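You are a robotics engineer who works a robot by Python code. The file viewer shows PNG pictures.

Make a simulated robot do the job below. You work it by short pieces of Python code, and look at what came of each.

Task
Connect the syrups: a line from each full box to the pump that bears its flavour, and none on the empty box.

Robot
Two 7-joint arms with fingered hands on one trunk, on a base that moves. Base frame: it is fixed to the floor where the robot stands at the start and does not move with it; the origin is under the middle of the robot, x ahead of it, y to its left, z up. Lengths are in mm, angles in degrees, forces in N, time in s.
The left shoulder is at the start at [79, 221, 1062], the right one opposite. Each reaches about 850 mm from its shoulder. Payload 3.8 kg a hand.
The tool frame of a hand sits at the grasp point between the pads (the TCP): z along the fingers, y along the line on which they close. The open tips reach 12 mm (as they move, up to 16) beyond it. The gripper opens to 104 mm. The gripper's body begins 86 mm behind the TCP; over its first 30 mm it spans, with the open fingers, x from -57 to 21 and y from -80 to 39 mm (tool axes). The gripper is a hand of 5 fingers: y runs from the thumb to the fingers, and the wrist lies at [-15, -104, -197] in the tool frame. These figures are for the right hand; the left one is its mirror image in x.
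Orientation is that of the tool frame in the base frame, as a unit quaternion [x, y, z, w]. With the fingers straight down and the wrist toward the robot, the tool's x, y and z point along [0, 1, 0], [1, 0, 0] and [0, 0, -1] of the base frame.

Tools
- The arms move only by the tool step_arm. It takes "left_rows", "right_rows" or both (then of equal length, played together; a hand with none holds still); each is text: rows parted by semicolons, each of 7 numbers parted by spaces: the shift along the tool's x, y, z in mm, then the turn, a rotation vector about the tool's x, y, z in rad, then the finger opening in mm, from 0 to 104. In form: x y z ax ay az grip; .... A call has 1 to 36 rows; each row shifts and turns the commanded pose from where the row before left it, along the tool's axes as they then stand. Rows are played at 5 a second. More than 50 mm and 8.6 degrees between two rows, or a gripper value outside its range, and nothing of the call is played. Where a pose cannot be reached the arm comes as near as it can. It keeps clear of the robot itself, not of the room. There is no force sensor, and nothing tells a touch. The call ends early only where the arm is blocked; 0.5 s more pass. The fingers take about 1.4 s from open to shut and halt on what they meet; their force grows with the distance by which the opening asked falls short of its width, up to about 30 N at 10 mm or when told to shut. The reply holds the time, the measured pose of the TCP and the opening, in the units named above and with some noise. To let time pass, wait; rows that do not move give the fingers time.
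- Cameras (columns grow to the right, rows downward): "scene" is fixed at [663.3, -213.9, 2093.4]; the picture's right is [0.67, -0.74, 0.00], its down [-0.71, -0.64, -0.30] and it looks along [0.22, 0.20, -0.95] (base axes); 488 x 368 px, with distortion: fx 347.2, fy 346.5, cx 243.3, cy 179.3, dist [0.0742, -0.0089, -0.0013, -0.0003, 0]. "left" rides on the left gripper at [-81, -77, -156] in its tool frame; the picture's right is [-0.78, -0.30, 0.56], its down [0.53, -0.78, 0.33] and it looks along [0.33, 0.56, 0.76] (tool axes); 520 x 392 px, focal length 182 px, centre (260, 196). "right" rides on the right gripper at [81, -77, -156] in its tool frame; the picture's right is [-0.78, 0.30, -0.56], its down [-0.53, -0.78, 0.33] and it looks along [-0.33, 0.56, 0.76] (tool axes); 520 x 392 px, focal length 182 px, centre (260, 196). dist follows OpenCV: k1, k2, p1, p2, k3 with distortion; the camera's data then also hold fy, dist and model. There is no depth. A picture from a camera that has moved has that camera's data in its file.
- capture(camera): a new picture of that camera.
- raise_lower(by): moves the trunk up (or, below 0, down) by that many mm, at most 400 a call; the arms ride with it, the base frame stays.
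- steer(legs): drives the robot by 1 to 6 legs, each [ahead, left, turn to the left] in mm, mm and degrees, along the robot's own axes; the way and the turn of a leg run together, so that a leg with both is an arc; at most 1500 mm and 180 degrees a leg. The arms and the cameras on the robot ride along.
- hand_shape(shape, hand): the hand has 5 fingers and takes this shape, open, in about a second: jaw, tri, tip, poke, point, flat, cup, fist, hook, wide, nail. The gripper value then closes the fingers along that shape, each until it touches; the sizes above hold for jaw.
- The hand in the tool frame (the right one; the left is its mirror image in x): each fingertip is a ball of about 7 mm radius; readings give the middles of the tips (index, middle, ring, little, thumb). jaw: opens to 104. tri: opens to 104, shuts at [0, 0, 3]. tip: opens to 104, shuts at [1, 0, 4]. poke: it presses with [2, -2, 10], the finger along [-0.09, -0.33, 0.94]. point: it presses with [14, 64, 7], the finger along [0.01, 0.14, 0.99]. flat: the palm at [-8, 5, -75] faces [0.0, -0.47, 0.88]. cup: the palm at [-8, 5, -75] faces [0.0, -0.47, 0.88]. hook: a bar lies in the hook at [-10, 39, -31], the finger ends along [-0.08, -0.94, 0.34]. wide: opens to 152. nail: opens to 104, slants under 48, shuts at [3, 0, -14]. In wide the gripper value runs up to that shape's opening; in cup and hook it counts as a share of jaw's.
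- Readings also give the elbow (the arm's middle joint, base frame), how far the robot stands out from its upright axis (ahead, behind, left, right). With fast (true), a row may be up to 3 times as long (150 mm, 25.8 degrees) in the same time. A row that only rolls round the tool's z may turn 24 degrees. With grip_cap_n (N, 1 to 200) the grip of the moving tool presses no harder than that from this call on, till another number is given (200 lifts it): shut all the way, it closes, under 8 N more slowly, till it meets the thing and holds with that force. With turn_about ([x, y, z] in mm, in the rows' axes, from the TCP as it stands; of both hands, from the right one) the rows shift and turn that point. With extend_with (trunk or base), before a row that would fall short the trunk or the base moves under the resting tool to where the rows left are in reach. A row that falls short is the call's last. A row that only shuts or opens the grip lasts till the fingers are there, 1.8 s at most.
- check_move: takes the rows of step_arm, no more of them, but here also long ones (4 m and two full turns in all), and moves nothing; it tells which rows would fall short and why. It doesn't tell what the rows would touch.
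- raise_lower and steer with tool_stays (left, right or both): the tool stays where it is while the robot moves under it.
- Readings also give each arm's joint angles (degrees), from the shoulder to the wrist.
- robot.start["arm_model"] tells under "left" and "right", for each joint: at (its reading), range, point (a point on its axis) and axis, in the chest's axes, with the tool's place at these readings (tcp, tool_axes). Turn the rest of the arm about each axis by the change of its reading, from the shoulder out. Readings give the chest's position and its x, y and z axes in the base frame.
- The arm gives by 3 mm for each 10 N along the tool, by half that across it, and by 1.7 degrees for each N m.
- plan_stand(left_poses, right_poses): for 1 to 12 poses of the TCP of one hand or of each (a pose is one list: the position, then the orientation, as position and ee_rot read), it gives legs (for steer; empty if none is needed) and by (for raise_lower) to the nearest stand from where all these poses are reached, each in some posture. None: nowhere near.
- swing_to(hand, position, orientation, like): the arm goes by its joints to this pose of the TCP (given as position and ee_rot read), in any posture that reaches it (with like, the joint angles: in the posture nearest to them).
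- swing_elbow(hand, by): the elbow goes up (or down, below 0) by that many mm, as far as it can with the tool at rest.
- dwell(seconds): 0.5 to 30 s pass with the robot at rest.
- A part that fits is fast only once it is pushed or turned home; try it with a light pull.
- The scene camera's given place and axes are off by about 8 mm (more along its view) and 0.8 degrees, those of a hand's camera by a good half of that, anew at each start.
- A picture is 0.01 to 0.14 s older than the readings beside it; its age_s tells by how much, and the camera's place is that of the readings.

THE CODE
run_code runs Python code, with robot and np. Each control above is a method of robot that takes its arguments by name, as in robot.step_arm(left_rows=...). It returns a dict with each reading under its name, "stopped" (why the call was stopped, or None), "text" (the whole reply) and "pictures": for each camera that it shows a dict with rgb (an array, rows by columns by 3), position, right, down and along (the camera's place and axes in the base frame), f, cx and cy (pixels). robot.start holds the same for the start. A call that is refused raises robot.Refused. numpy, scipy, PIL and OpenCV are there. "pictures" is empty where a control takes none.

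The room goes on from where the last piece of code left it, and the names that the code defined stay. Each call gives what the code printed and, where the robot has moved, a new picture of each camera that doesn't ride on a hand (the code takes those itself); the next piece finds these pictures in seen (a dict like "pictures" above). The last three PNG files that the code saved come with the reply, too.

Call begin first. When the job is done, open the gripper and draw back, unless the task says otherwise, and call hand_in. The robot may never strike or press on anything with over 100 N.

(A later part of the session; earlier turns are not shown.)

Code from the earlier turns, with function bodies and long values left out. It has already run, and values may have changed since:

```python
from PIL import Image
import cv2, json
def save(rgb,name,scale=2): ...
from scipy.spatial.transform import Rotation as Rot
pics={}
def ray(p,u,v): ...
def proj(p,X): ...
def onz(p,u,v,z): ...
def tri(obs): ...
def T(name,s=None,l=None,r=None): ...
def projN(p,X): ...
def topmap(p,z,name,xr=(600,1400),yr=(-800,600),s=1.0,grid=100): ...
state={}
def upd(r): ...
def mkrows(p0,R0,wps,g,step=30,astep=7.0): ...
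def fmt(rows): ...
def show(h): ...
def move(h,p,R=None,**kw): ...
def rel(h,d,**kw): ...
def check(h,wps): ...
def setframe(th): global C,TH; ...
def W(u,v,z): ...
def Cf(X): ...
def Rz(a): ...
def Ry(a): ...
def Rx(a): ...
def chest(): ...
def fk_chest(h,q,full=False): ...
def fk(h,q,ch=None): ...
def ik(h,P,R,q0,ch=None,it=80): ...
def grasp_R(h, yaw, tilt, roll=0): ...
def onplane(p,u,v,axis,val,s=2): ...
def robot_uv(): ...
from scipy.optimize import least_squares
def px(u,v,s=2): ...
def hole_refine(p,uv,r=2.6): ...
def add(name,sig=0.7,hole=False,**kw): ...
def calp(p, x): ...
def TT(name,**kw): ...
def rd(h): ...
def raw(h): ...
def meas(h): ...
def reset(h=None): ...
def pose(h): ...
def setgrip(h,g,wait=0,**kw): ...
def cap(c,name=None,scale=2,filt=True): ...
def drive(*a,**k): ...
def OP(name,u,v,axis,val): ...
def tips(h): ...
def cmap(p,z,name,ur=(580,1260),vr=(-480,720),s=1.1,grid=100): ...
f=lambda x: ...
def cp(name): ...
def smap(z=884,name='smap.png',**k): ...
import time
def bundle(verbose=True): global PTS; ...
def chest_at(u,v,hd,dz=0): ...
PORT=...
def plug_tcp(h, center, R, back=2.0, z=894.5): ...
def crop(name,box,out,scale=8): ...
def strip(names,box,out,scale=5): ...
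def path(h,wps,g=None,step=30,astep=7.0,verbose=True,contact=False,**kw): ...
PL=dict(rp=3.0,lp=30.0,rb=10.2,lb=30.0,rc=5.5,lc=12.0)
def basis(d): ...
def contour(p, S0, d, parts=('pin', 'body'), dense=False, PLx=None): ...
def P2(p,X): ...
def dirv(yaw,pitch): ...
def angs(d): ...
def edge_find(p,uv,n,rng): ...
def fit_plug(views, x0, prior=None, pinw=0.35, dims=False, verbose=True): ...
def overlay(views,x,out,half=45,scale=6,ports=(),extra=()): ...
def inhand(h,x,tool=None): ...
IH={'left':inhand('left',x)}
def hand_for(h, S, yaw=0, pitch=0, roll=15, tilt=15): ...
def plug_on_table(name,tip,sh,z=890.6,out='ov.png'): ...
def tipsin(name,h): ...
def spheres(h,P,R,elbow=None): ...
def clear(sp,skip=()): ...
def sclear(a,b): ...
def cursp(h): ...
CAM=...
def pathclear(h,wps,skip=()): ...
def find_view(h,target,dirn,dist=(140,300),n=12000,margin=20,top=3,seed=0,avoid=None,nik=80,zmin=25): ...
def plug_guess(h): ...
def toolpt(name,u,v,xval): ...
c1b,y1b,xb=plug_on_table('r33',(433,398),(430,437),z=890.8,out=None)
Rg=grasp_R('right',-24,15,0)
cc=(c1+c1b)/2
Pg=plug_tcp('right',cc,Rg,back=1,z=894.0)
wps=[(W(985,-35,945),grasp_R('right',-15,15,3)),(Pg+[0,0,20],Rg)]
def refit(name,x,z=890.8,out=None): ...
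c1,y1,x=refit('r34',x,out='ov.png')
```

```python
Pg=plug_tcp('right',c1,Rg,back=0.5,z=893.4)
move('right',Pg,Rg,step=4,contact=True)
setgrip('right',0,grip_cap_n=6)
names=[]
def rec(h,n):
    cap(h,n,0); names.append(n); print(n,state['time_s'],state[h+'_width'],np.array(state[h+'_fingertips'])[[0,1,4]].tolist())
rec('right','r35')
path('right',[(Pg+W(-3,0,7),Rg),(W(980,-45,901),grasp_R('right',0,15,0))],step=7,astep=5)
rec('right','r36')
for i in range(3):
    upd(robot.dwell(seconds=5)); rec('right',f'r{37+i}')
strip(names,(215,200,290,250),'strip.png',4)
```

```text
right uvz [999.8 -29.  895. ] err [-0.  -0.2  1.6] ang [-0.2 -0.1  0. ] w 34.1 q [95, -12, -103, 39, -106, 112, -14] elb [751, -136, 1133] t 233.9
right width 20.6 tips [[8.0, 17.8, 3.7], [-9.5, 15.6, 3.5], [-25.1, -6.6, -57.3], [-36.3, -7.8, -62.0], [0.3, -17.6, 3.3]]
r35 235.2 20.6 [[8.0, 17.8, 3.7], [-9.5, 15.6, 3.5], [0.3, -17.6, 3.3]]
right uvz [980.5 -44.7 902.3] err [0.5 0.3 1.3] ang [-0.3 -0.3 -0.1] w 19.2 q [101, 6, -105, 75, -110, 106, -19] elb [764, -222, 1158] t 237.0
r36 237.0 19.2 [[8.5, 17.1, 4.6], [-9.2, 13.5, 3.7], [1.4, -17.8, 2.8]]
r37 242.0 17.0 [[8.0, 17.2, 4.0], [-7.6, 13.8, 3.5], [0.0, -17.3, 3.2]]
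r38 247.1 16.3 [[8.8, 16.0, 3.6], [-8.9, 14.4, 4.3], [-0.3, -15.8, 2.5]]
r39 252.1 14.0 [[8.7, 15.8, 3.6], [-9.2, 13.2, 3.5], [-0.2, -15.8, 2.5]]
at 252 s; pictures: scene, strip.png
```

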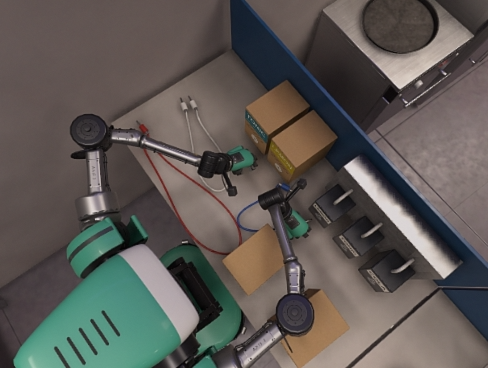

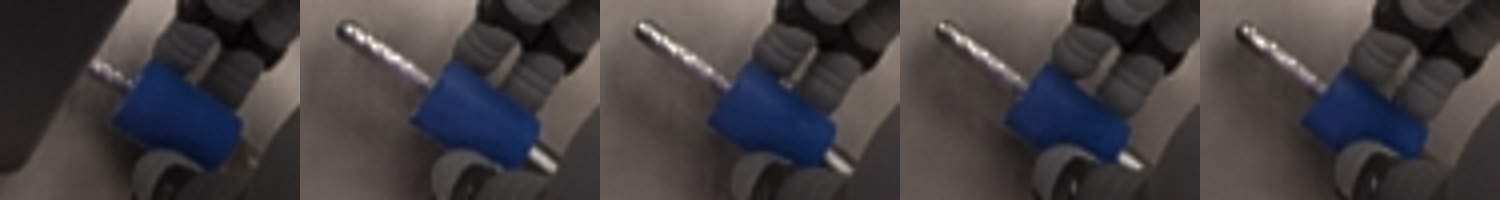

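```python
print(state['time_s'])
move('right',W(978,-58,897),grasp_R('right',8,15,0),step=6,contact=True)
setgrip('right',34,wait=1)
cap('right','r40')
move('right',W(950,-61,935),grasp_R('right',0,10,0),step=12)
cap('right','r41')
Rn=grasp_R('right',0,10,0)
av=np.r_[spheres('right',W(1025,-61,930),Rn,state['right_elbow']),spheres('right',W(975,-61,894),Rn,state['right_elbow']),cursp('right')]
vs=find_view('left',PORT['pL'],(-0.55,0.8,0.2),top=6,avoid=av,n=20000)
```

```text
252.1
right uvz [979.  -55.3 901. ] err [1.  2.7 4. ] ang [ 0.2 -0.4  0.3] w 15.2 q [102, 12, -106, 83, -113, 102, -23] elb [757, -249, 1165] t 253.0
right width 36.4 tips [[8.8, 23.6, 4.4], [-8.7, 23.8, 3.9], [-25.3, -7.0, -56.8], [-37.6, -7.0, -63.1], [0.4, -25.2, 1.8]]
right uvz [950.1 -60.5 933.7] err [ 0.1  0.5 -1.3] ang [ 0.1 -0.1  0.4] w 36.3 q [105, 11, -104, 83, -102, 110, -20] elb [755, -247, 1186] t 255.8
0 score 2.65 tcp [975.3 149.4 967.5] z [ 50.   5. -87.] turn 28 cam [ 816.5   83.4 1052.7] px (133, -101) q [ 91.  62. -94. 128.  16. -60.  72.] elb [ 637.9  469.2 1131.9] (21.0, 'lemon', 1) 24
at 256 s; pictures: scene, r40.png, r41.png
```

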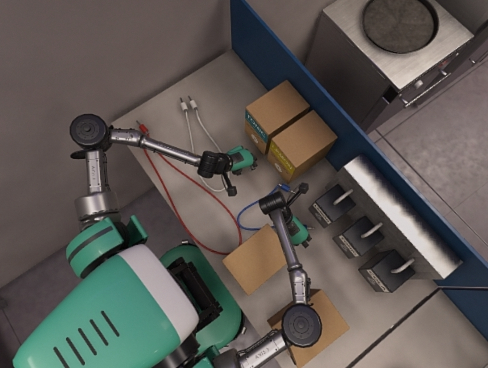

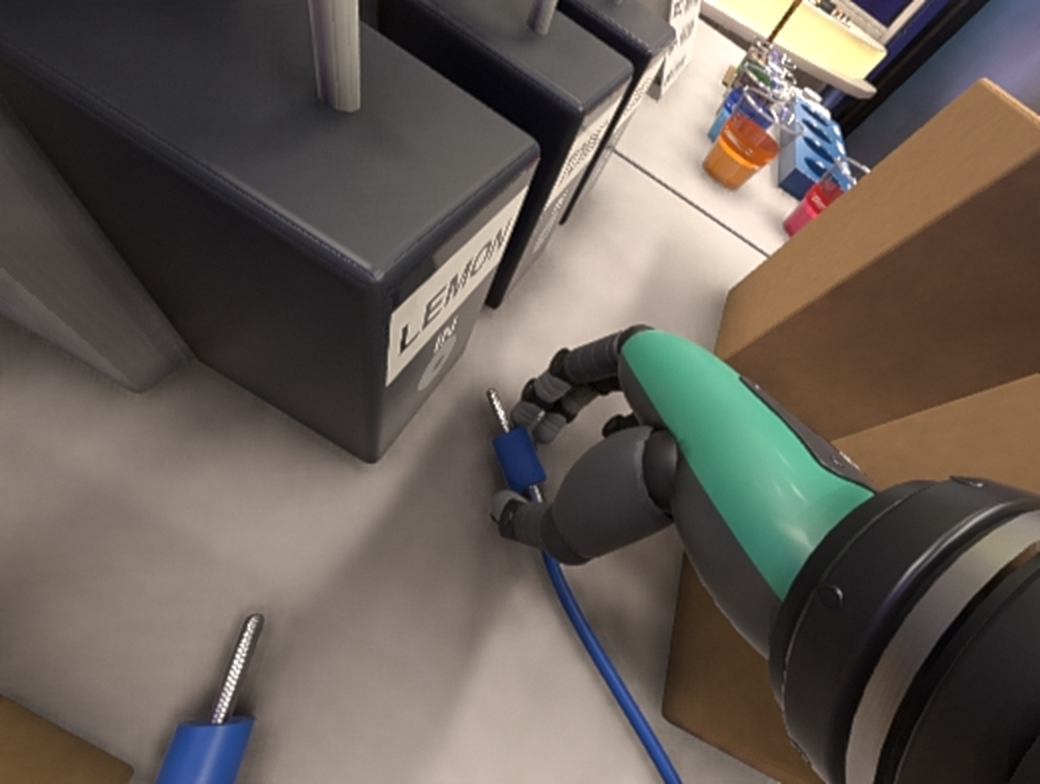

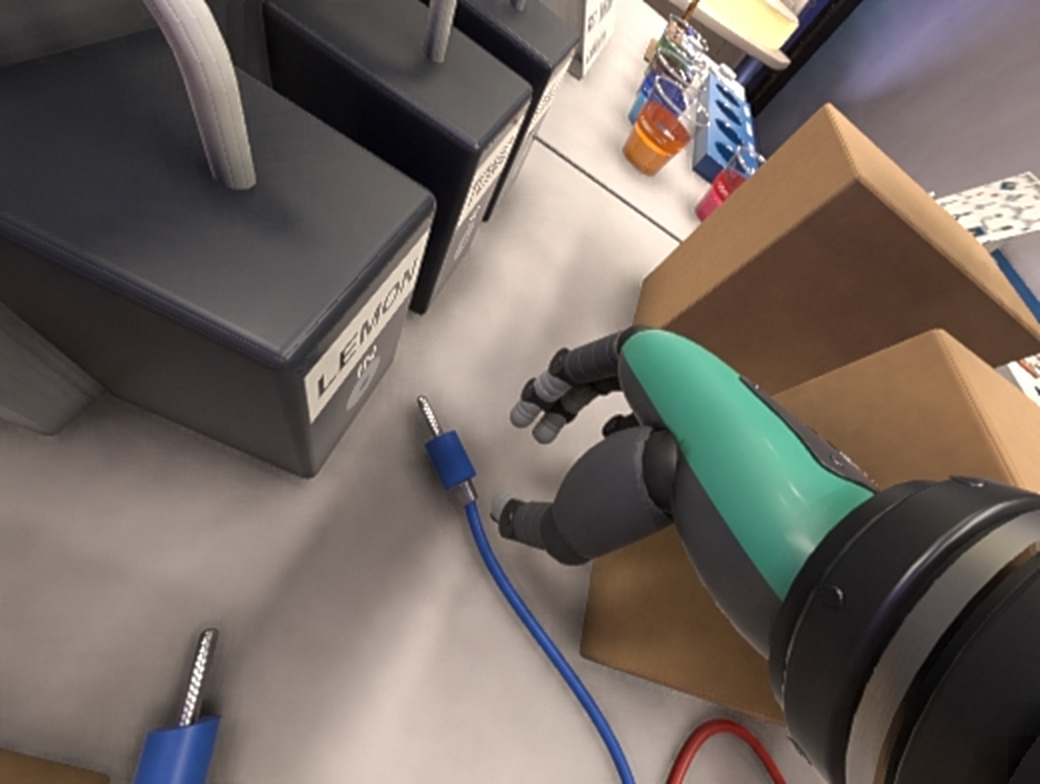

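```python
c1,y1,x=plug_on_table('r41',(420,396),(440,437),z=890.8,out=None)
c1b,y1b,xb=plug_on_table('r40',(490,389),(509,433),z=890.8,out=None)
Rg=grasp_R('right',y1,10,0); Pg=plug_tcp('right',c1,Rg,back=0,z=894)
q,ep,ea,el=ik('right',Pg,Rg,state['right_joint angles']); print(q,ep,Cf(el),clear(spheres('right',Pg,Rg,el),skip=('table',)))
Rn=grasp_R('right',0,10,10)
av=np.r_[spheres('right',W(1025,-61,930),Rn,state['right_elbow']),spheres('right',Pg,Rg,el),cursp('right')]
vs=find_view('left',PORT['pL'],(-0.55,0.8,0.2),dist=(220,380),top=6,avoid=av,n=20000,nik=150)
```

```text
plug [992.3  -69.46 890.78 -40.55  -0.02] sd [0.13 0.15 0.2  0.54 0.74] tip [1015.09  -88.96  890.77]
centre [981.3 -60.  890.8] yaw -40.6
plug [992.06 -69.14 890.81 -39.75  -0.  ] sd [0.11 0.15 0.19 0.45 0.69] tip [1015.12  -88.32  890.81]
centre [980.9 -59.9 890.8] yaw -39.7
[  98.4   -9.9 -112.8   34.5  -84.4  113.5   -6.1] 1.4210854715202004e-13 [ 751.3 -141.2 1144.9] (-3.2, 'tL', 8)
0 score 2.05 tcp [969.8 220.4 928.1] z [ 50. -19. -85.] turn 28 cam [ 813.2  177.6 1030.4] px (195, -116) q [ 80.  78. -93. 126.   2. -36.  92.] elb [ 560.4  506.1 1125.3] (27.0, 'tonic', 1) 104
1 score 2.11 tcp [973.  202.1 944.1] z [ 52.  -2. -85.] turn 28 cam [ 816.2  135.4 1032.4] px (190, -138) q [ 85.  72. -94. 128.   6. -51.  82.] elb [ 591.6  494.2 1124.2] (24.5, 'lemon', 1) 73
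2 score 2.11 tcp [ 996.   252.3 1003.5] z [ 89.  -5. -46.] turn 64 cam [807.  227.4 981.7] px (202, -144) q [ 79.  83. -95. 122. -60. -33. 113.] elb [ 537.6  512.7 1129.8] (24.0, 'tonic', 0) 112
3 score 2.3 tcp [970.2 205.7 929.6] z [ 58. -48. -66.] turn 46 cam [ 807.9  194.5 1031.3] px (197, -14) q [ 65.  78. -85. 124. -29. -35. 138.] elb [ 552.6  506.1 1107.3] (28.6, 'table', 0) 119
4 score 2.34 tcp [ 996.   206.8 1054.7] z [ 94. -13. -31.] turn 79 cam [813.3 222.1 998. ] px (175, -104) q [ 83.  81. -93. 122. -75. -26. 114.] elb [ 547.9  510.4 1133. ] (24.0, 'lemon', 0) 60
5 score 2.35 tcp [ 989.7  163.  1070.1] z [ 92. -35. -15.] turn 90 cam [822.6 204.  985.1] px (201, -36) q [  84.   75.  -97.  116. -101.  -38.  140.] elb [ 577.1  500.2 1124.2] (30.3, 'lemon', 0) 35
at 256 s; pictures: none, as the robot has not moved
```

```python
P,R=vs[0]
wps=[(P+W(-15,0,15),R),(P,R)]
pathclear('left',wps)
path('left',wps,step=15)
Rg=grasp_R('right',-39.5,10,0); Pg=plug_tcp('right',(c1+c1b)/2,Rg,back=0,z=894.2)
wps=[(Pg+[0,0,30],Rg),(Pg+[0,0,4],Rg)]
path('right',wps,step=8,g=32)
cap('right','r42'); cap('left','l35')
c1,y1,x=refit('r42',x,out='ov.png')
def disc_fit(p,port,rad,yaw=0,verbose=True):
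    # image shift that lays the model circle (and hole) on the disc's edge
    port=np.array(port[:3],float); t=np.linspace(0,2*np.pi,48,endpoint=False); yw=np.radians(yaw)
    e=np.stack([-np.sin(yw)*np.cos(t),np.cos(yw)*np.cos(t),np.sin(t)],1); x=np.array([0,0,rad],float)
    for rng in (4,3,2,1.5,1.2):
        uv=P2(p,(port+x[2]*e)@C.T)+x[:2]; tg=np.roll(uv,-1,0)-np.roll(uv,1,0); tg/=np.linalg.norm(tg,axis=1)[:,None]; n=np.stack([-tg[:,1],tg[:,0]],1)
        off,mag=edge_find(p,uv,n,rng); T_=uv+n*off[:,None]; w=np.clip(mag/np.median(mag),0,1)
        s=least_squares(lambda x: np.r_[((P2(p,(port+x[2]*e)@C.T)+x[:2]-T_)*n).sum(1)*w/0.3,(x[2]-rad)/0.7],x,loss='cauchy'); x=s.x
    if verbose:
        with np.printoptions(precision=2): print('disc shift px',x[:2],'radius',round(x[2],2),'rms',round(float(np.sqrt(np.median(s.fun**2)))*0.3,2))
    return P2(p,W(*port))+x[:2]
def anchor(p,port,uv):
    # shift the camera sideways so that the port projects on uv
    o,d=ray(p,*uv); w=W(*port[:3])-o; sh=w-(w@d)*d
    q=dict(p); q['position']=np.array(p['position'])+sh; print('anchor shift',Cf(sh)); return q
uvp=disc_fit(cp('l35'),PORT['pL'],14.5)
A=anchor(cp('l35'),PORT['pL'],uvp)
for n in ['r40','r41','r33']:
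    anchor(cp(n),PORT['pL'],disc_fit(cp(n),PORT['pL'],14.5))
overlay([A,cp('r40'),cp('r41')],None,'ov2.png',half=28,scale=8,ports=[PORT['pL']])
```

```text
path clearance (27.0, 'tonic', 1, array([970., 220., 928.])) other arm 43
left uvz [970.3 221.3 929.3] err [0.5 0.9 1.2] ang [-0.1  0.1  0.3] w 20.6 q [101, 77, -116, 125, -2, -36, 101] elb [568, 502, 1152] t 258.5
right uvz [980.8 -60.1 898. ] err [ 0.1 -0.4 -0.2] ang [0.3 0.2 0.1] w 32.8 q [98, -8, -108, 38, -89, 115, -6] elb [756, -152, 1144] t 261.0
plug [989.21 -69.22 890.8  -45.93   0.18] sd [0.46 0.45 0.2  1.57 1.03] tip [1010.07  -90.78  890.89]
centre [979.1 -58.8 890.8] yaw -45.9
disc shift px [2.37 0.83] radius 13.93 rms 0.07
anchor shift [1.7 0.8 1.7]
disc shift px [ 1.09 -1.36] radius 14.96 rms 0.07
anchor shift [ 0.1  1.4 -0.8]
disc shift px [ 0.51 -2.59] radius 15.32 rms 0.07
anchor shift [-0.8  2.2 -1.1]
disc shift px [ 1.28 -0.14] radius 15.24 rms 0.07
anchor shift [ 0.7  1.6 -0.2]
at 261 s; pictures: scene, l35.png, ov.png, ov2.png
```

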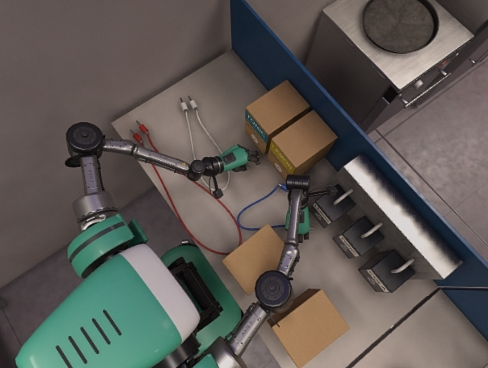

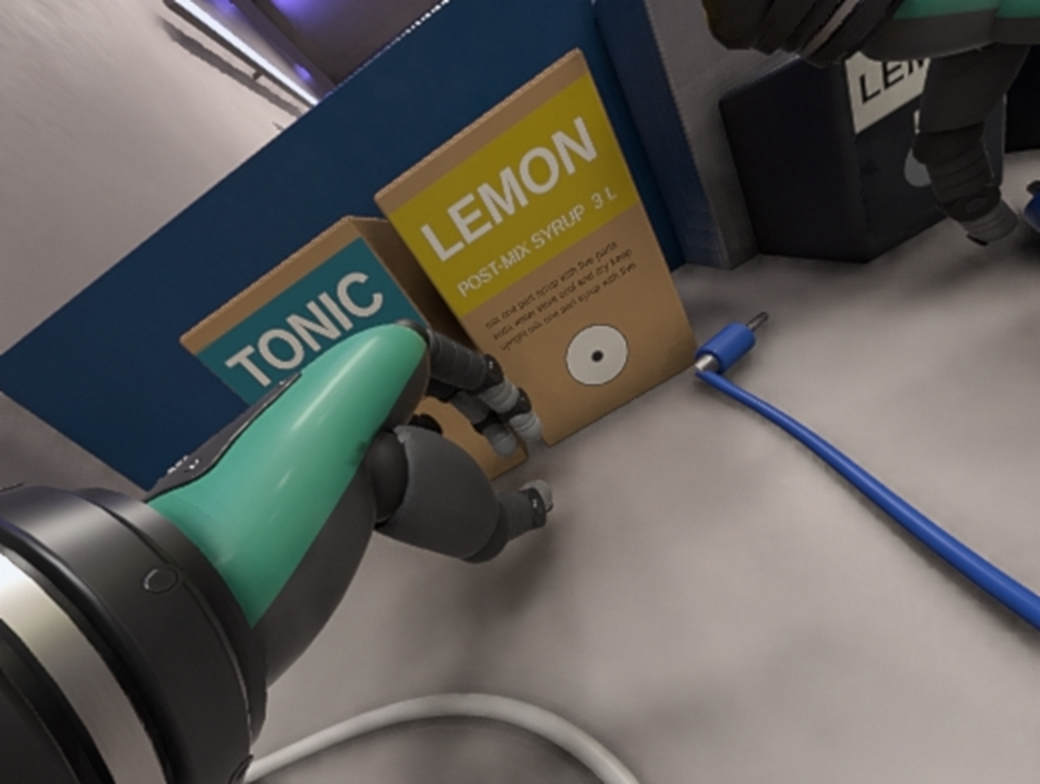

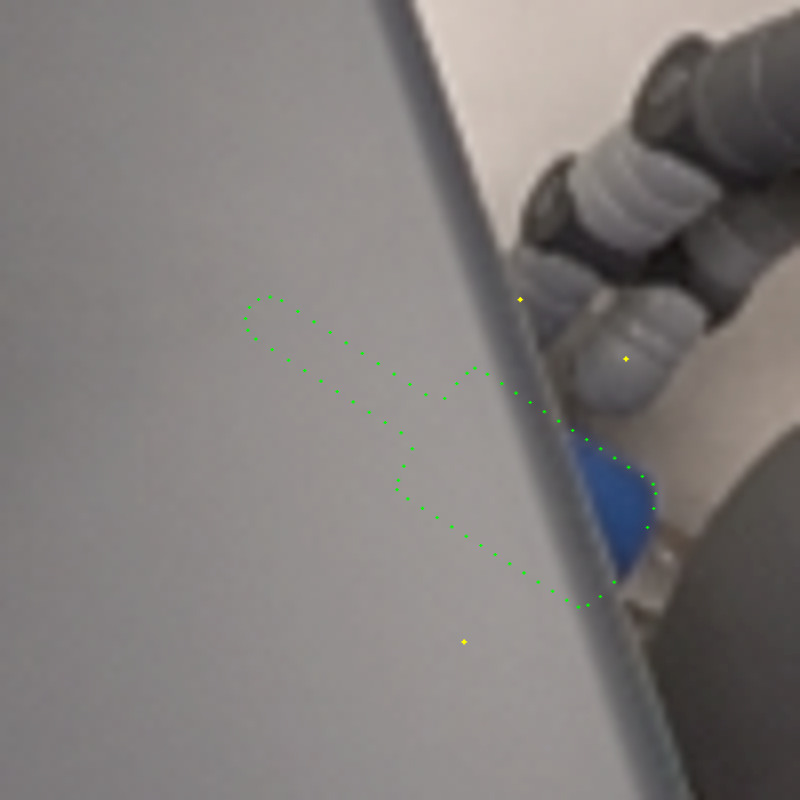

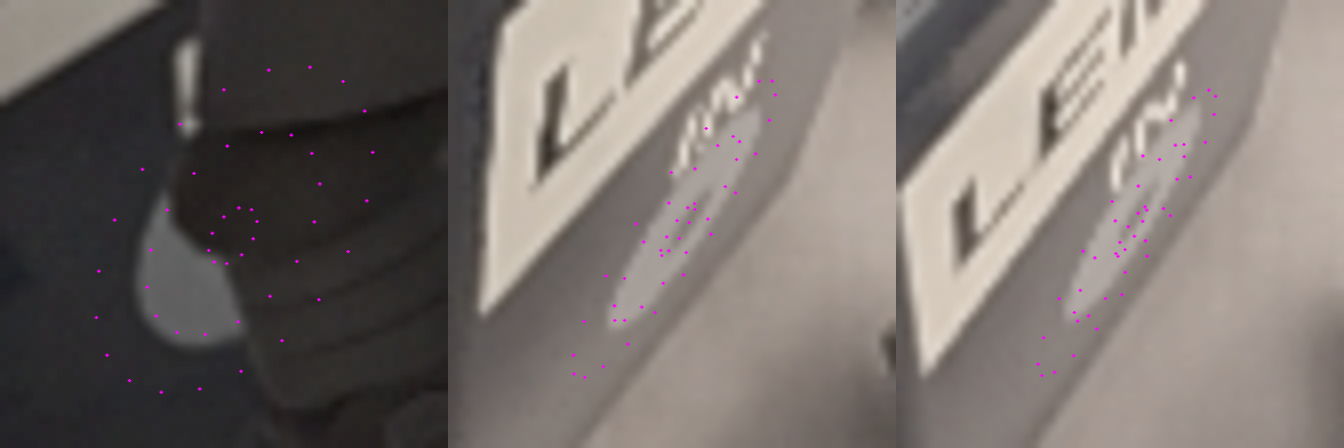

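```python
Pg=plug_tcp('right',(c1b[0]+0.0,c1b[1]),Rg,back=0,z=893.6)
move('right',Pg,Rg,step=5,contact=True)
pm=meas('right')[0]
setgrip('right',0,grip_cap_n=14)
xx=np.array([*(np.array([c1b[0],c1b[1],891.2])+Cf(dirv(-39.5,0))*14.5),-39.5,0]); IH['right']=inhand('right',xx,(np.array([Pg[0],Pg[1],894.4]),Rg))
P,R=hand_for('right',(992,-62.5,926),tilt=10,roll=12)
path('right',[(P,R)],step=14,astep=7)
cap('right','r43',0); cap('left','l36',0)
print(state['right_fingertips'])
uvp=disc_fit(cp('l36'),PORT['pL'],15)
A=anchor(cp('l36'),PORT['pL'],uvp)
def shifted(p,d):
    q=dict(p); q['position']=np.array(p['position'])+W(*d); return q
B=shifted(cp('r43'),(0,2,-0.7))
g=plug_guess('right')+np.array([0,2,-0.7,0,0]); print(g)
x=fit_plug([A,B],g,prior=[3,3,3,8,8])
overlay([A,B],x,'ov.png',half=42,scale=8,ports=[PORT['pL']])
```

```text
right uvz [982.4 -60.4 894.3] err [ 1.9 -0.8  0.7] ang [-0.1 -0.2 -0.1] w 32.8 q [98, -8, -108, 38, -89, 115, -5] elb [756, -150, 1140] t 261.4
right width 18.2 tips [[8.5, 14.7, 3.5], [-9.5, 13.6, 3.8], [-26.0, -7.6, -54.9], [-35.6, -7.9, -61.4], [-0.4, -20.2, 3.4]]
right uvz [977.2 -64.5 930.6] err [ 0.1 -1.3  1.5] ang [ 0.   0.1 -0.1] w 15.0 q [106, 17, -103, 82, -99, 99, -23] elb [757, -275, 1191] t 264.3
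[[8.7, 11.5, 4.1], [-9.5, 13.4, 3.2], [-25.1, -4.8, -64.8], [-37.3, -5.6, -69.5], [0.1, -16.7, 2.7]]
disc shift px [ 3.66 -0.45] radius 15.47 rms 0.07
anchor shift [2.2 1.7 0.9]
[992.  -60.8 925.6  -0.   -0.1]
plug [989.39 -58.11 926.53  -0.45   2.96] sd [0.15 0.17 0.22 0.54 0.69] tip [1019.35  -58.35  928.08]
at 264 s; pictures: scene, ov.png
```

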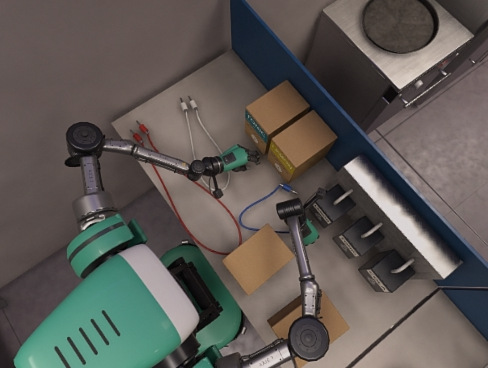

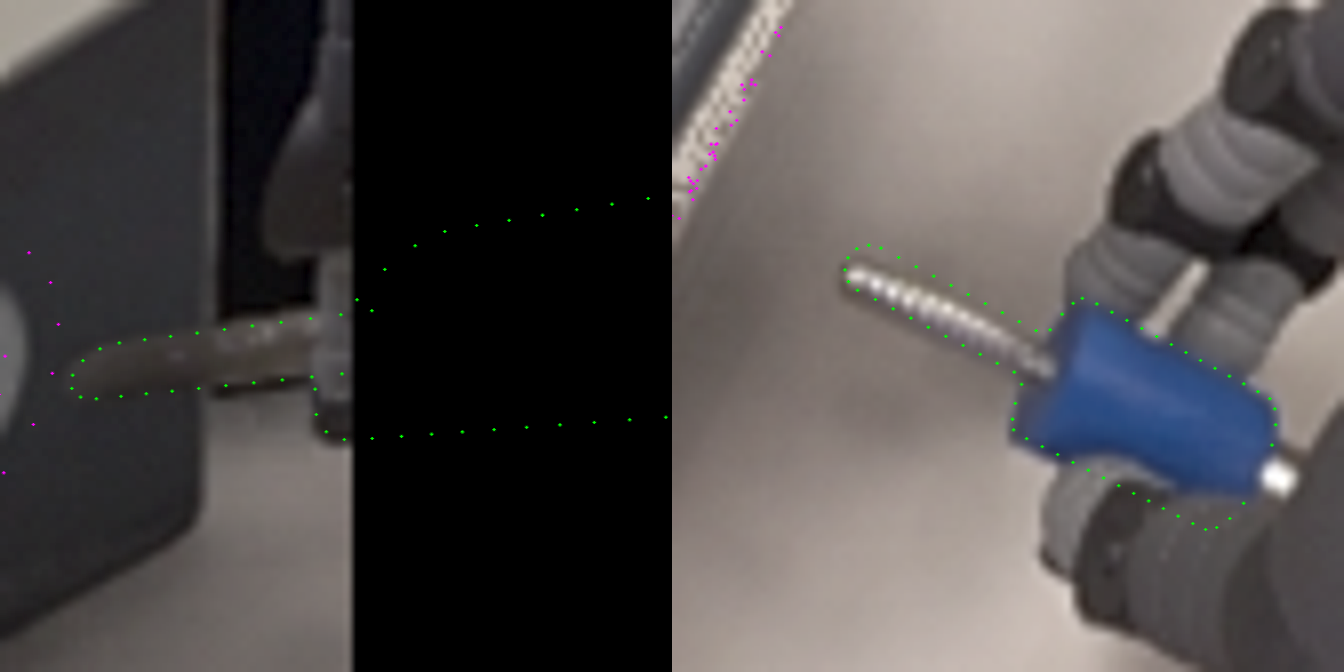

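```python
OV={}
_ov=overlay
def overlay(views,x,out,half=45,scale=6,ports=(),extra=(),center=None):
    ims=[]; OV['o']=[]; OV['half']=half; OV['scale']=scale; OV['views']=views
    for p in views:
        if x is not None: S0,d=W(*x[:3]),dirv(x[3],x[4]); c=P2(p,S0+d*12)
        else: c=P2(p,W(*ports[0][:3]))
        if center is not None: c=P2(p,W(*center))
        x0,y0=int(c[0])-half,int(c[1])-half; OV['o'].append((x0,y0))
        im=Image.fromarray(p['rgb'].astype(np.uint8)).crop((x0,y0,x0+2*half,y0+2*half)).resize((2*half*scale,)*2,Image.BICUBIC)
        a=np.array(im).astype(float); a=(255*np.clip(a/max(np.percentile(a,97),60),0,1)**0.75).astype(np.uint8)
        def dot(uv,col,r=1):
            cv2.circle(a,(int(round(((uv[0]-x0+0.5)*scale-0.5)*16)),int(round(((uv[1]-y0+0.5)*scale-0.5)*16))),int(r*16),col,-1,cv2.LINE_AA,4)
        if x is not None:
            for uv in P2(p,contour(p,S0,d,dense=False)[0]): dot(uv,(0,255,0))
            dot(P2(p,S0+d*(PL['lp']-PL['rp'])),(255,0,0),1.5); dot(P2(p,S0),(255,0,0),1.5)
        for pt in ports:
            pt=np.array(pt,float); yw=np.radians(pt[3]) if len(pt)>3 else 0
            for r_,n_ in ((3.5,8),(15 if pt[1]<-50 and pt[0]>1000 else 20,20)):
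                for t in np.linspace(0,2*np.pi,n_,endpoint=False): dot(P2(p,W(*(pt[:3]+r_*np.array([-np.sin(yw)*np.cos(t),np.cos(yw)*np.cos(t),np.sin(t)])))),(255,0,255))
        for X in extra: dot(P2(p,W(*X)),(255,255,0),2)
        ims.append(a)
    Image.fromarray(np.concatenate(ims,1)).save(out)
def ovpx(X,Y):
    w=2*OV['half']*OV['scale']; i=int(X//w); x0,y0=OV['o'][i]
    return OV['views'][i],np.array([(X-i*w+0.5)/OV['scale']-0.5+x0,(Y+0.5)/OV['scale']-0.5+y0])
def kp_fit(kps,x0,prior=(4,4,4,8,8)):
    # kps: (view, uv, s) with s = place along the axis from the shoulder, or None for any point on the axis
    def res(x):
        S0,d=W(*x[:3]),dirv(x[3],x[4]); r=[]
        for p,uv,s in kps:
            if s is None:
                a,b=P2(p,S0),P2(p,S0+d*30); t=(b-a)/np.linalg.norm(b-a); r.append(((uv-a)@np.array([-t[1],t[0]]))/0.4)
            else: r+=list((P2(p,S0+d*s)-uv)/0.4)
        return np.r_[r,(x-np.array(x0))/np.array(prior)]
    s=least_squares(res,np.array(x0,float)); x=s.x
    sd=np.sqrt(np.diag(np.linalg.inv(s.jac.T@s.jac)))
    with np.printoptions(precision=2): print('plug',x,'sd',sd,'tip',x[:3]+Cf(dirv(x[3],x[4]))*30,'res',s.fun[:-5]*0.4)
    return x
def oldpx(p,x,X,Y,half=42,scale=8):
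    c=P2(p,W(*x[:3])+dirv(x[3],x[4])*5); x0,y0=int(c[0])-half,int(c[1])-half
    return np.array([(X+0.5)/scale-0.5+x0,(Y+0.5)/scale-0.5+y0])
kps=[(A,oldpx(A,x,103,372),27),(A,oldpx(A,x,290,348),None),(B,oldpx(B,x,861-672,279),27),(B,oldpx(B,x,1048-672,372),0),(B,oldpx(B,x,1245-672,455),None)]
x2=kp_fit(kps,x)
overlay([A,B],x2,'ov.png',half=40,scale=8,ports=[PORT['pL']])
```

```text
plug [989.18 -57.82 926.92   1.96   3.1 ] sd [0.24 0.26 0.6  0.71 1.78] tip [1019.12  -56.79  928.54] res [-0.57  0.15  0.09  0.62 -0.03  0.53 -0.62  0.37]
at 264 s; pictures: ov.png
```

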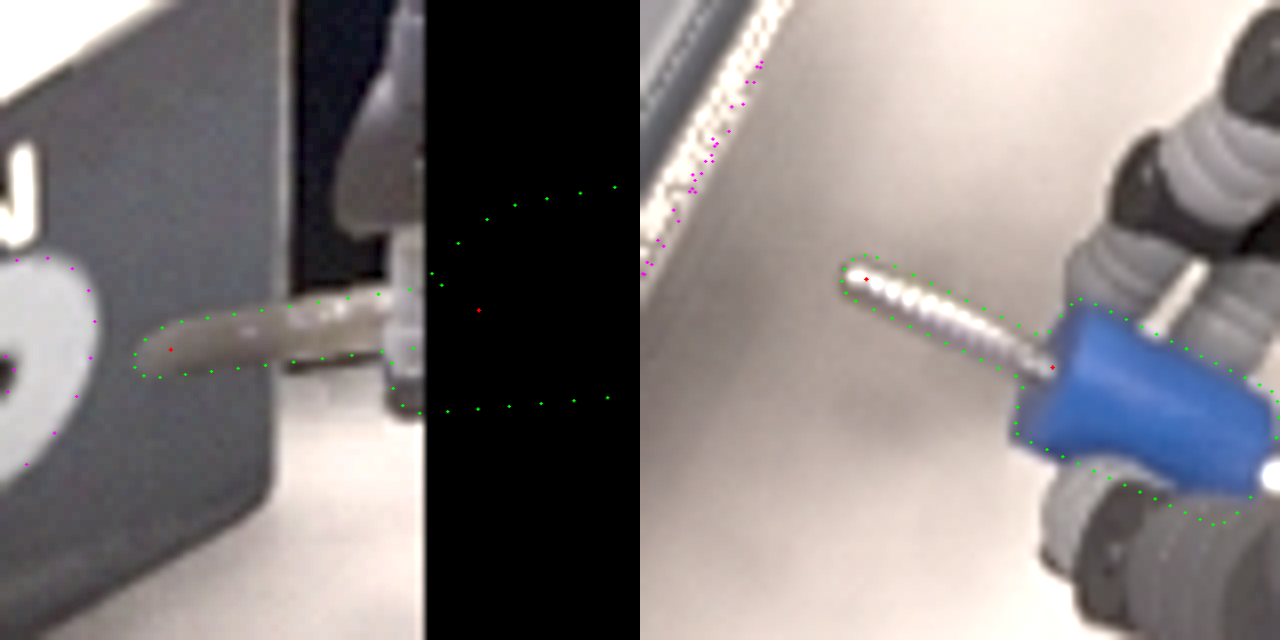

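```python
def corrected(h,x,S,yaw=0,pitch=0):
    p,R=pose(h); a=dirv(x[3],x[4]); b=dirv(yaw,pitch); ax=np.cross(a,b); n=np.linalg.norm(ax)
    dR=Rot.from_rotvec(ax/max(n,1e-9)*np.arcsin(n)).as_matrix()
    return W(*S)+dR@(p-W(*x[:3])),dR@R
x2[3]=2.8
P,R=corrected('right',x2,(1007,-60.8,925.9))
move('right',P,R,step=12,contact=True)
cap('left','l37',0); cap('right','r44',0)
uvp2=disc_fit(cp('l37'),PORT['pL'],15)
A=anchor(cp('l37'),PORT['pL'],uvp2); B=shifted(cp('r44'),(0,2,-0.7))
x3=np.array([1007,-60.8,925.9,0,0])
overlay([A,B],x3,'ov.png',half=40,scale=8,ports=[PORT['pL']])
```

```text
right uvz [995.9 -65.8 929.8] err [1.1 0.  0.7] ang [ 0.1 -0.5  0. ] w 13.4 q [105, 13, -103, 72, -97, 101, -27] elb [757, -256, 1182] t 269.1
disc shift px [ 3.73 -0.9 ] radius 15.75 rms 0.09
anchor shift [2.2 1.8 0.4]
at 269 s; pictures: scene, ov.png
```

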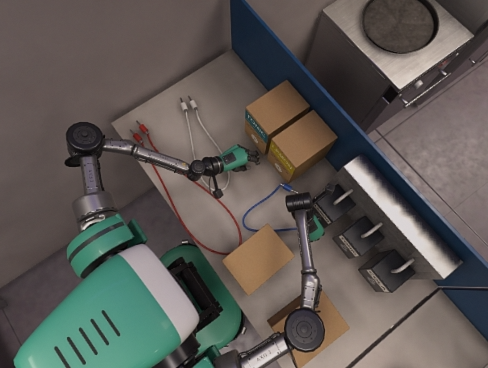

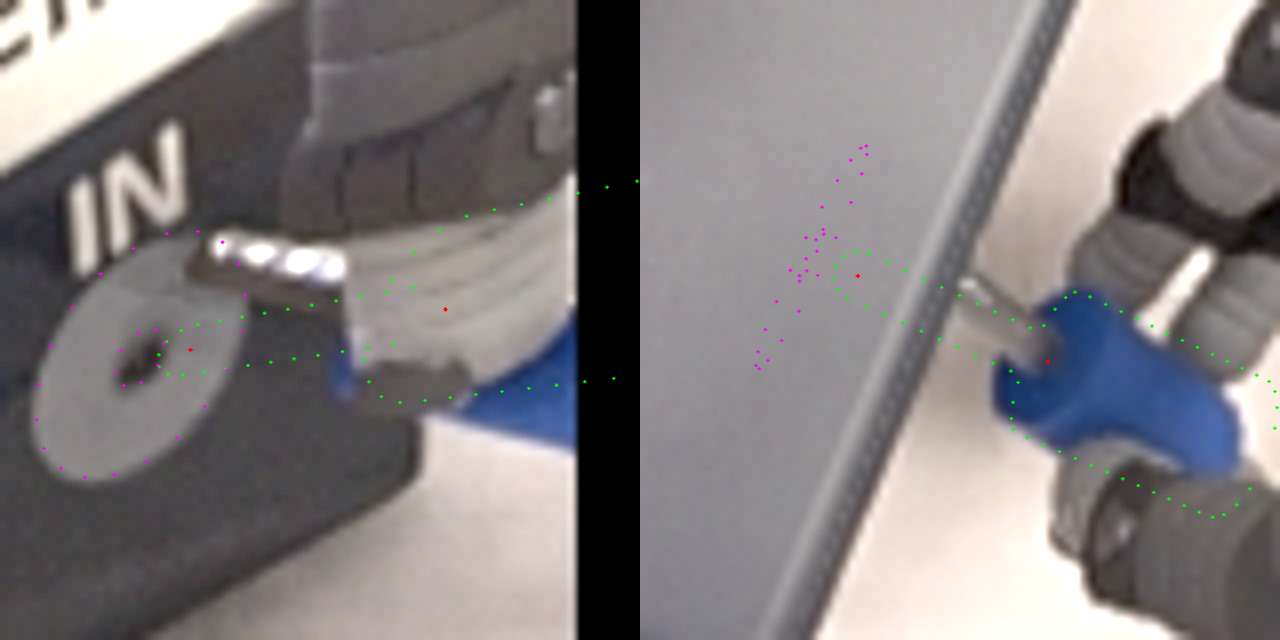

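```python
path('right',[(W(975,-62,925),grasp_R('right',0,10,6)),(W(972,-60,903),grasp_R('right',-5,10,0))],step=20,contact=True)
setgrip('right',34,wait=1)
move('right',W(950,-61,935),grasp_R('right',0,12,0),step=15)
cap('right','r45'); cap('left','l38')
```

```text
right uvz [975.  -60.6 904.8] err [ 3.  -0.6  1.8] ang [-0.2 -0.2 -0.5] w 11.5 q [104, 6, -108, 71, -101, 107, -19] elb [759, -220, 1172] t 270.4
right width 34.9 tips [[7.9, 23.9, 4.0], [-9.1, 24.4, 3.1], [-24.9, -6.6, -56.1], [-37.0, -7.9, -63.5], [0.6, -24.7, 3.2]]
right uvz [951.8 -62.2 934.5] err [ 1.8 -1.2 -0.5] ang [ 0.  -0.1 -0.2] w 34.9 q [108, 11, -107, 84, -101, 108, -17] elb [758, -246, 1196] t 273.5
at 274 s; pictures: scene, r45.png, l38.png
```

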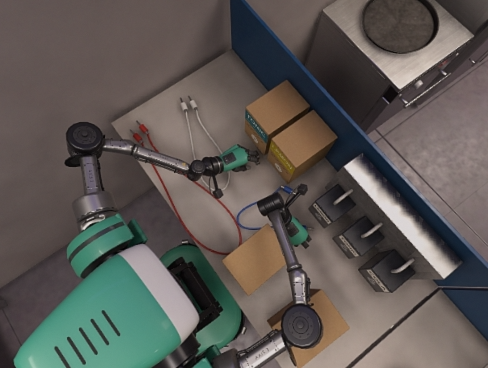

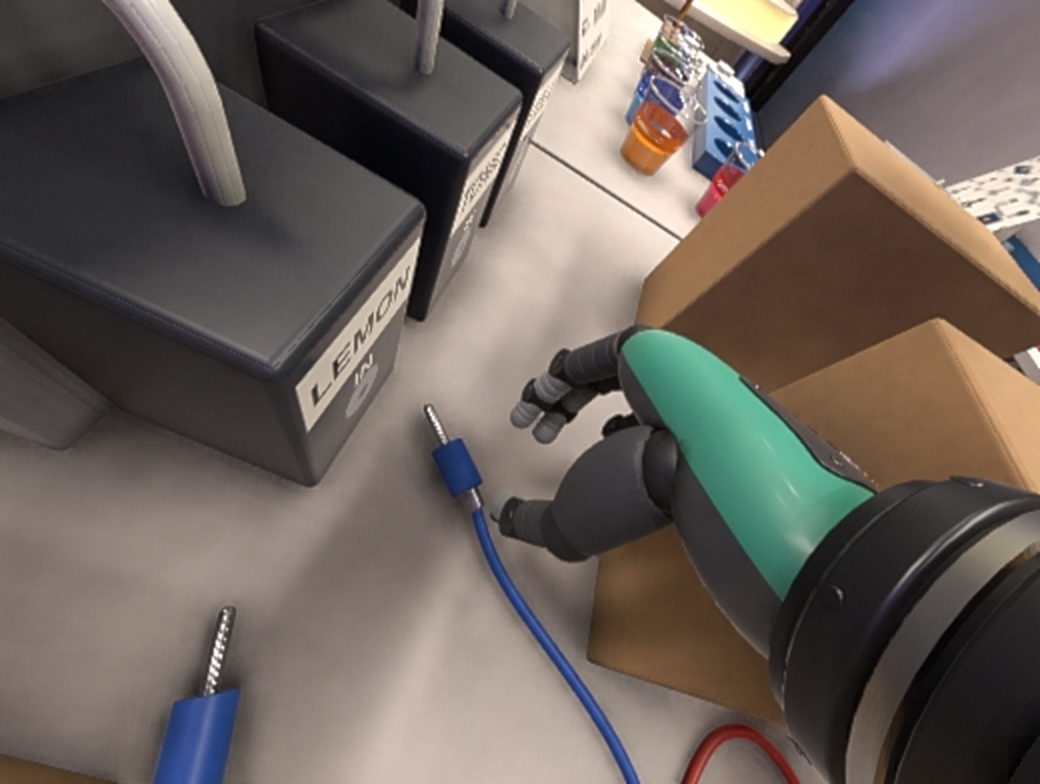

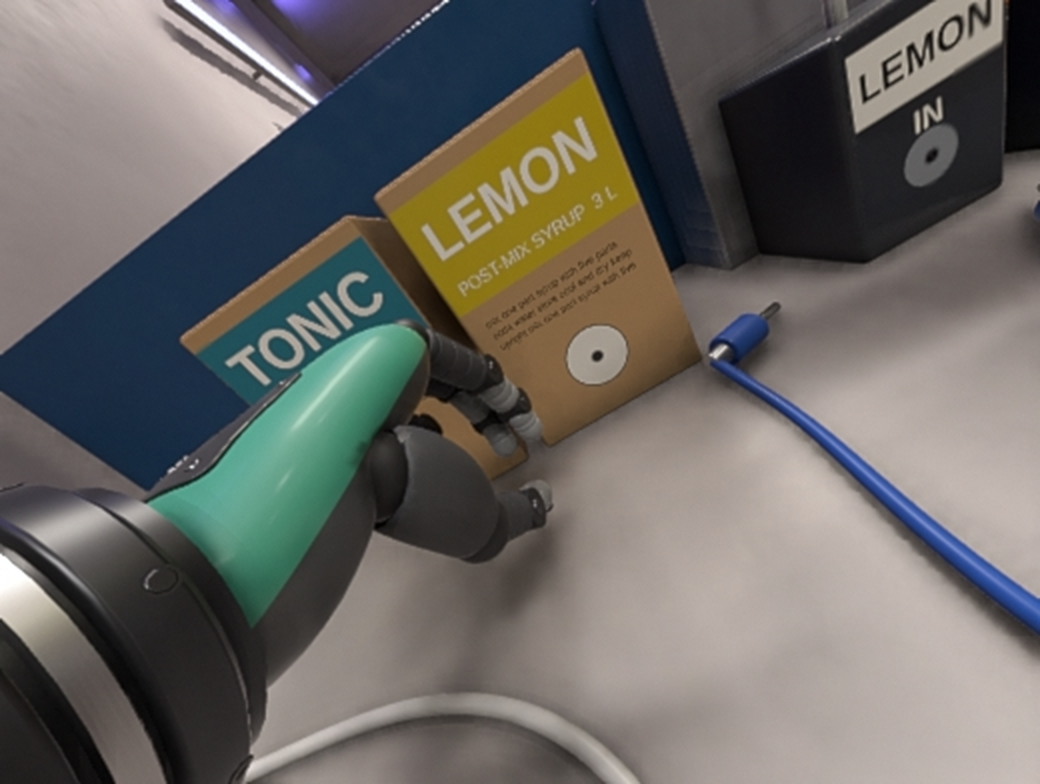

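```python
def pin_find(p,x,srch=7,arange=14,smin=11,verbose=True):
    # 2-D search for the pin's outline near its predicted place; returns tip-centre pixel and a second axis pixel
    S0,d=W(*x[:3]),dirv(x[3],x[4])
    c=P2(p,S0+d*27); pts,tans,lab=contour(p,S0,d,parts=('pin',),dense=True)
    keep=((pts-S0)@d)>=smin; pts,tans=pts[keep],tans[keep]; lab=np.array(lab)[keep]
    uv=P2(p,pts); t=P2(p,pts+tans*0.1)-uv; t/=np.linalg.norm(t,axis=1)[:,None]; n=np.stack([-t[:,1],t[:,0]],1)
    cen=P2(p,S0+np.outer(np.minimum((pts-S0)@d,27),d)); n*=np.sign(((uv-cen)*n).sum(1))[:,None]
    H=45; x0,y0=int(c[0])-H,int(c[1])-H; U=4
    im=np.array(Image.fromarray(p['rgb'].astype(np.uint8)).crop((x0,y0,x0+2*H,y0+2*H))).astype(np.float32)
    g=cv2.resize(np.log(im.mean(-1)+20),None,fx=U,fy=U,interpolation=cv2.INTER_CUBIC)
    def samp(q):
        i=np.clip(np.round((q[...,1]-y0+0.5)*U-0.5).astype(int),0,2*H*U-1); j=np.clip(np.round((q[...,0]-x0+0.5)*U-0.5).astype(int),0,2*H*U-1); return g[i,j]
    wt=np.where(lab=='tip',1.0,1.0)
    def score(sh,ang):
        a=np.radians(ang); Rm=np.array([[np.cos(a),-np.sin(a)],[np.sin(a),np.cos(a)]])
        q=(uv-c)@Rm.T+c; nn=n@Rm.T; q=q[None]+sh[:,None,:]
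        o1,o2,i1,i2=samp(q+nn*0.8),samp(q+nn*2.0),samp(q-nn*0.7),samp(q-nn*1.9)
        e=np.minimum(np.maximum(np.abs(i1-o1),0.6*np.abs(i2-o1)),0.25)-0.9*np.minimum(np.abs(o1-o2),0.3)
        return (e*wt).mean(1)
    best=(-9,)
    r=np.arange(-srch,srch+.1,0.75); sh=np.stack(np.meshgrid(r,r),-1).reshape(-1,2)
    for ang in np.arange(-arange,arange+1,3.5):
        s=score(sh,ang)-0.0002*(sh**2).sum(1)-0.00003*ang**2; i=s.argmax()
        if s[i]>best[0]: best=(s[i],sh[i],ang)
    r=np.arange(-0.75,.76,0.25); sh=np.stack(np.meshgrid(r,r),-1).reshape(-1,2)+best[1]; a0=best[2]; best=(-9,)
    for ang in a0+np.arange(-3,3.1,1):
        s=score(sh,ang); i=s.argmax()
        if s[i]>best[0]: best=(s[i],sh[i],ang)
    a=np.radians(best[2]); Rm=np.array([[np.cos(a),-np.sin(a)],[np.sin(a),np.cos(a)]])
    if verbose: print('pin score %.3f shift'%best[0],best[1].round(2),'turn',best[2])
    return c+best[1],(P2(p,S0+d*smin)-c)@Rm.T+c+best[1],best[0]
tests=[('l36',x2),('l37',np.array([1005,-60.8,931,0,12])),('r43',x2+[1,-2,0,-3,0]),('r45',None),('r28',None),('l28',np.array([932.4,280.8,927.8,-119.6,4]))]
c1,y1,x=plug_on_table('r45',(427,404),(447,444),z=891,out=None)
tests[3]=('r45',x+[2,2,0,4,0]); tests[4]=('r28',np.array([969.8,-73.3,890.6,-47,0])+[1,-2,0,4,0])
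ims=[]
for n,xx in tests:
    p=cp(n)
    if n in('l36','l37'): p=anchor(p,PORT['pL'],uvp)
    t0=time.time(); a,b,s=pin_find(p,xx); print(n,round(time.time()-t0,3))
    x0,y0=int(a[0])-25,int(a[1])-25
    im=np.array(crop(n,(x0,y0,x0+50,y0+50),None,8)).astype(float); im=(255*np.clip(im/np.percentile(im,97),0,1)**0.75).astype(np.uint8)
    for q in (a,b): cv2.circle(im,(int((q[0]-x0+.5)*8),int((q[1]-y0+.5)*8)),2,(255,0,0),-1)
    ims.append(im)
Image.fromarray(np.concatenate([np.concatenate(ims[:3],1),np.concatenate(ims[3:],1)],0)).save('t.png')
```

```text
plug [985.77 -66.35 891.   -40.27   0.36] sd [0.11 0.15 0.2  0.44 0.79] tip [1008.65  -85.74  891.19]
centre [974.7 -57.  891. ] yaw -40.3
anchor shift [2.2 1.7 0.9]
pin score 0.129 shift [ 0.5 -0.2] turn -2.0
l36 0.137
anchor shift [2.4 1.8 0.8]
pin score 0.177 shift [ 1.2 -3.2] turn 10.5
l37 0.048
pin score 0.207 shift [-0.2  1.2] turn 1.0
r43 0.044
pin score 0.216 shift [ 3.8 -1.8] turn 5.5
r45 0.044
pin score 0.223 shift [ 1.5 -1.2] turn 4.0
r28 0.044
pin score 0.218 shift [ 0.2 -1. ] turn -1.0
l28 0.044
at 274 s; pictures: t.png
```

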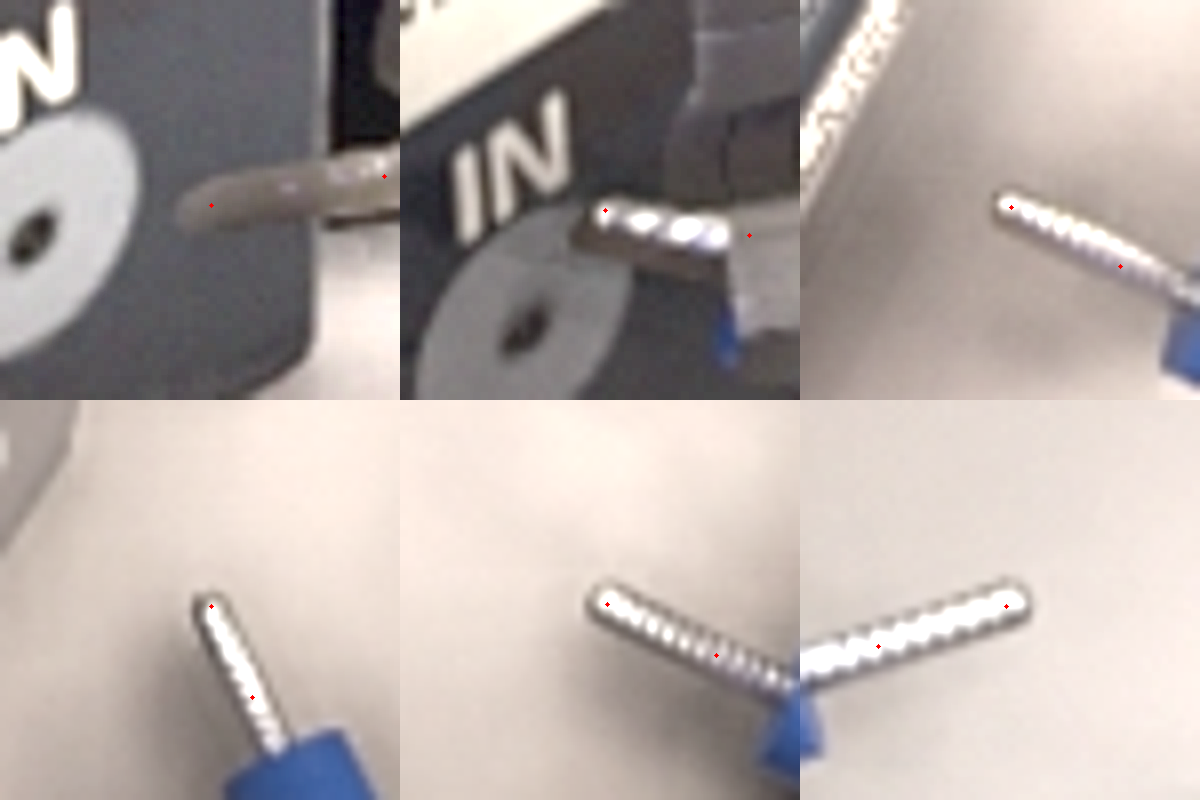

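```python
def turn_about_cam(h,rv):
    p,R=pose(h); c=p+R@CAM[h][0]; dR=Rot.from_rotvec(np.radians(C@np.array(rv,float))).as_matrix()
    return c+dR@(p-c),dR@R
P,R=turn_about_cam('left',(0,0,-7)); P=P+W(0,5,0)
pathclear('left',[(P,R)])
move('left',P,R)
upd(robot.dwell(seconds=0.5))
cap('left','l39',0); cap('right','r46',0)
uvp=disc_fit(cp('l39'),PORT['pL'],15); A0=anchor(cp('l39'),PORT['pL'],uvp); print(uvp)
for n in ['r45','r46']: anchor(cp(n),PORT['pL'],disc_fit(cp(n),PORT['pL'],15))
c1,y1,x=refit('r46',x,z=891)
Rg=grasp_R('right',y1,12,0); Pg=plug_tcp('right',c1,Rg,back=0,z=894.0)
pathclear('right',[(Pg+[0,0,30],Rg),(Pg,Rg)],skip=('table',))
path('right',[(Pg+[0,0,30],Rg),(Pg+[0,0,4],Rg)],step=8,g=32)
cap('right','r47',0)
overlay([cp('r47')],x,'ov.png',half=50,scale=8,extra=tipsin('r47','right'))
```

```text
path clearance (21.3, 'lemon', 1, array([974., 206., 929.])) other arm 100
left uvz [975.2 208.2 927.8] err [ 1.1  1.9 -0.8] ang [ 0.1  0.2 -0.2] w 20.6 q [104, 76, -117, 123, 0, -27, 97] elb [574, 504, 1149] t 274.3
disc shift px [ 1.29 -1.87] radius 15.42 rms 0.07
anchor shift [ 0.8  1.4 -1.6]
[420.8  92.3]
disc shift px [2.12 0.83] radius 14.8 rms 0.08
anchor shift [2.1 0.3 0.3]
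disc shift px [ 1.61 -3.52] radius 10.29 rms 0.33
anchor shift [-0.3  3.5 -1.7]
plug [985.62 -66.03 891.   -40.25   0.58] sd [0.11 0.14 0.2  0.43 0.86] tip [1008.51  -85.42  891.3 ]
centre [974.6 -56.7 891. ] yaw -40.3
path clearance (-0.2, 'cola', 5, array([953., -61., 934.])) other arm 105
right uvz [973.2 -57.  897.7] err [-1.  -0.7 -0.3] ang [-0.1  0.2  0.1] w 32.4 q [99, -7, -110, 42, -87, 115, -1] elb [756, -155, 1149] t 277.1
at 277 s; pictures: scene, ov.png
```

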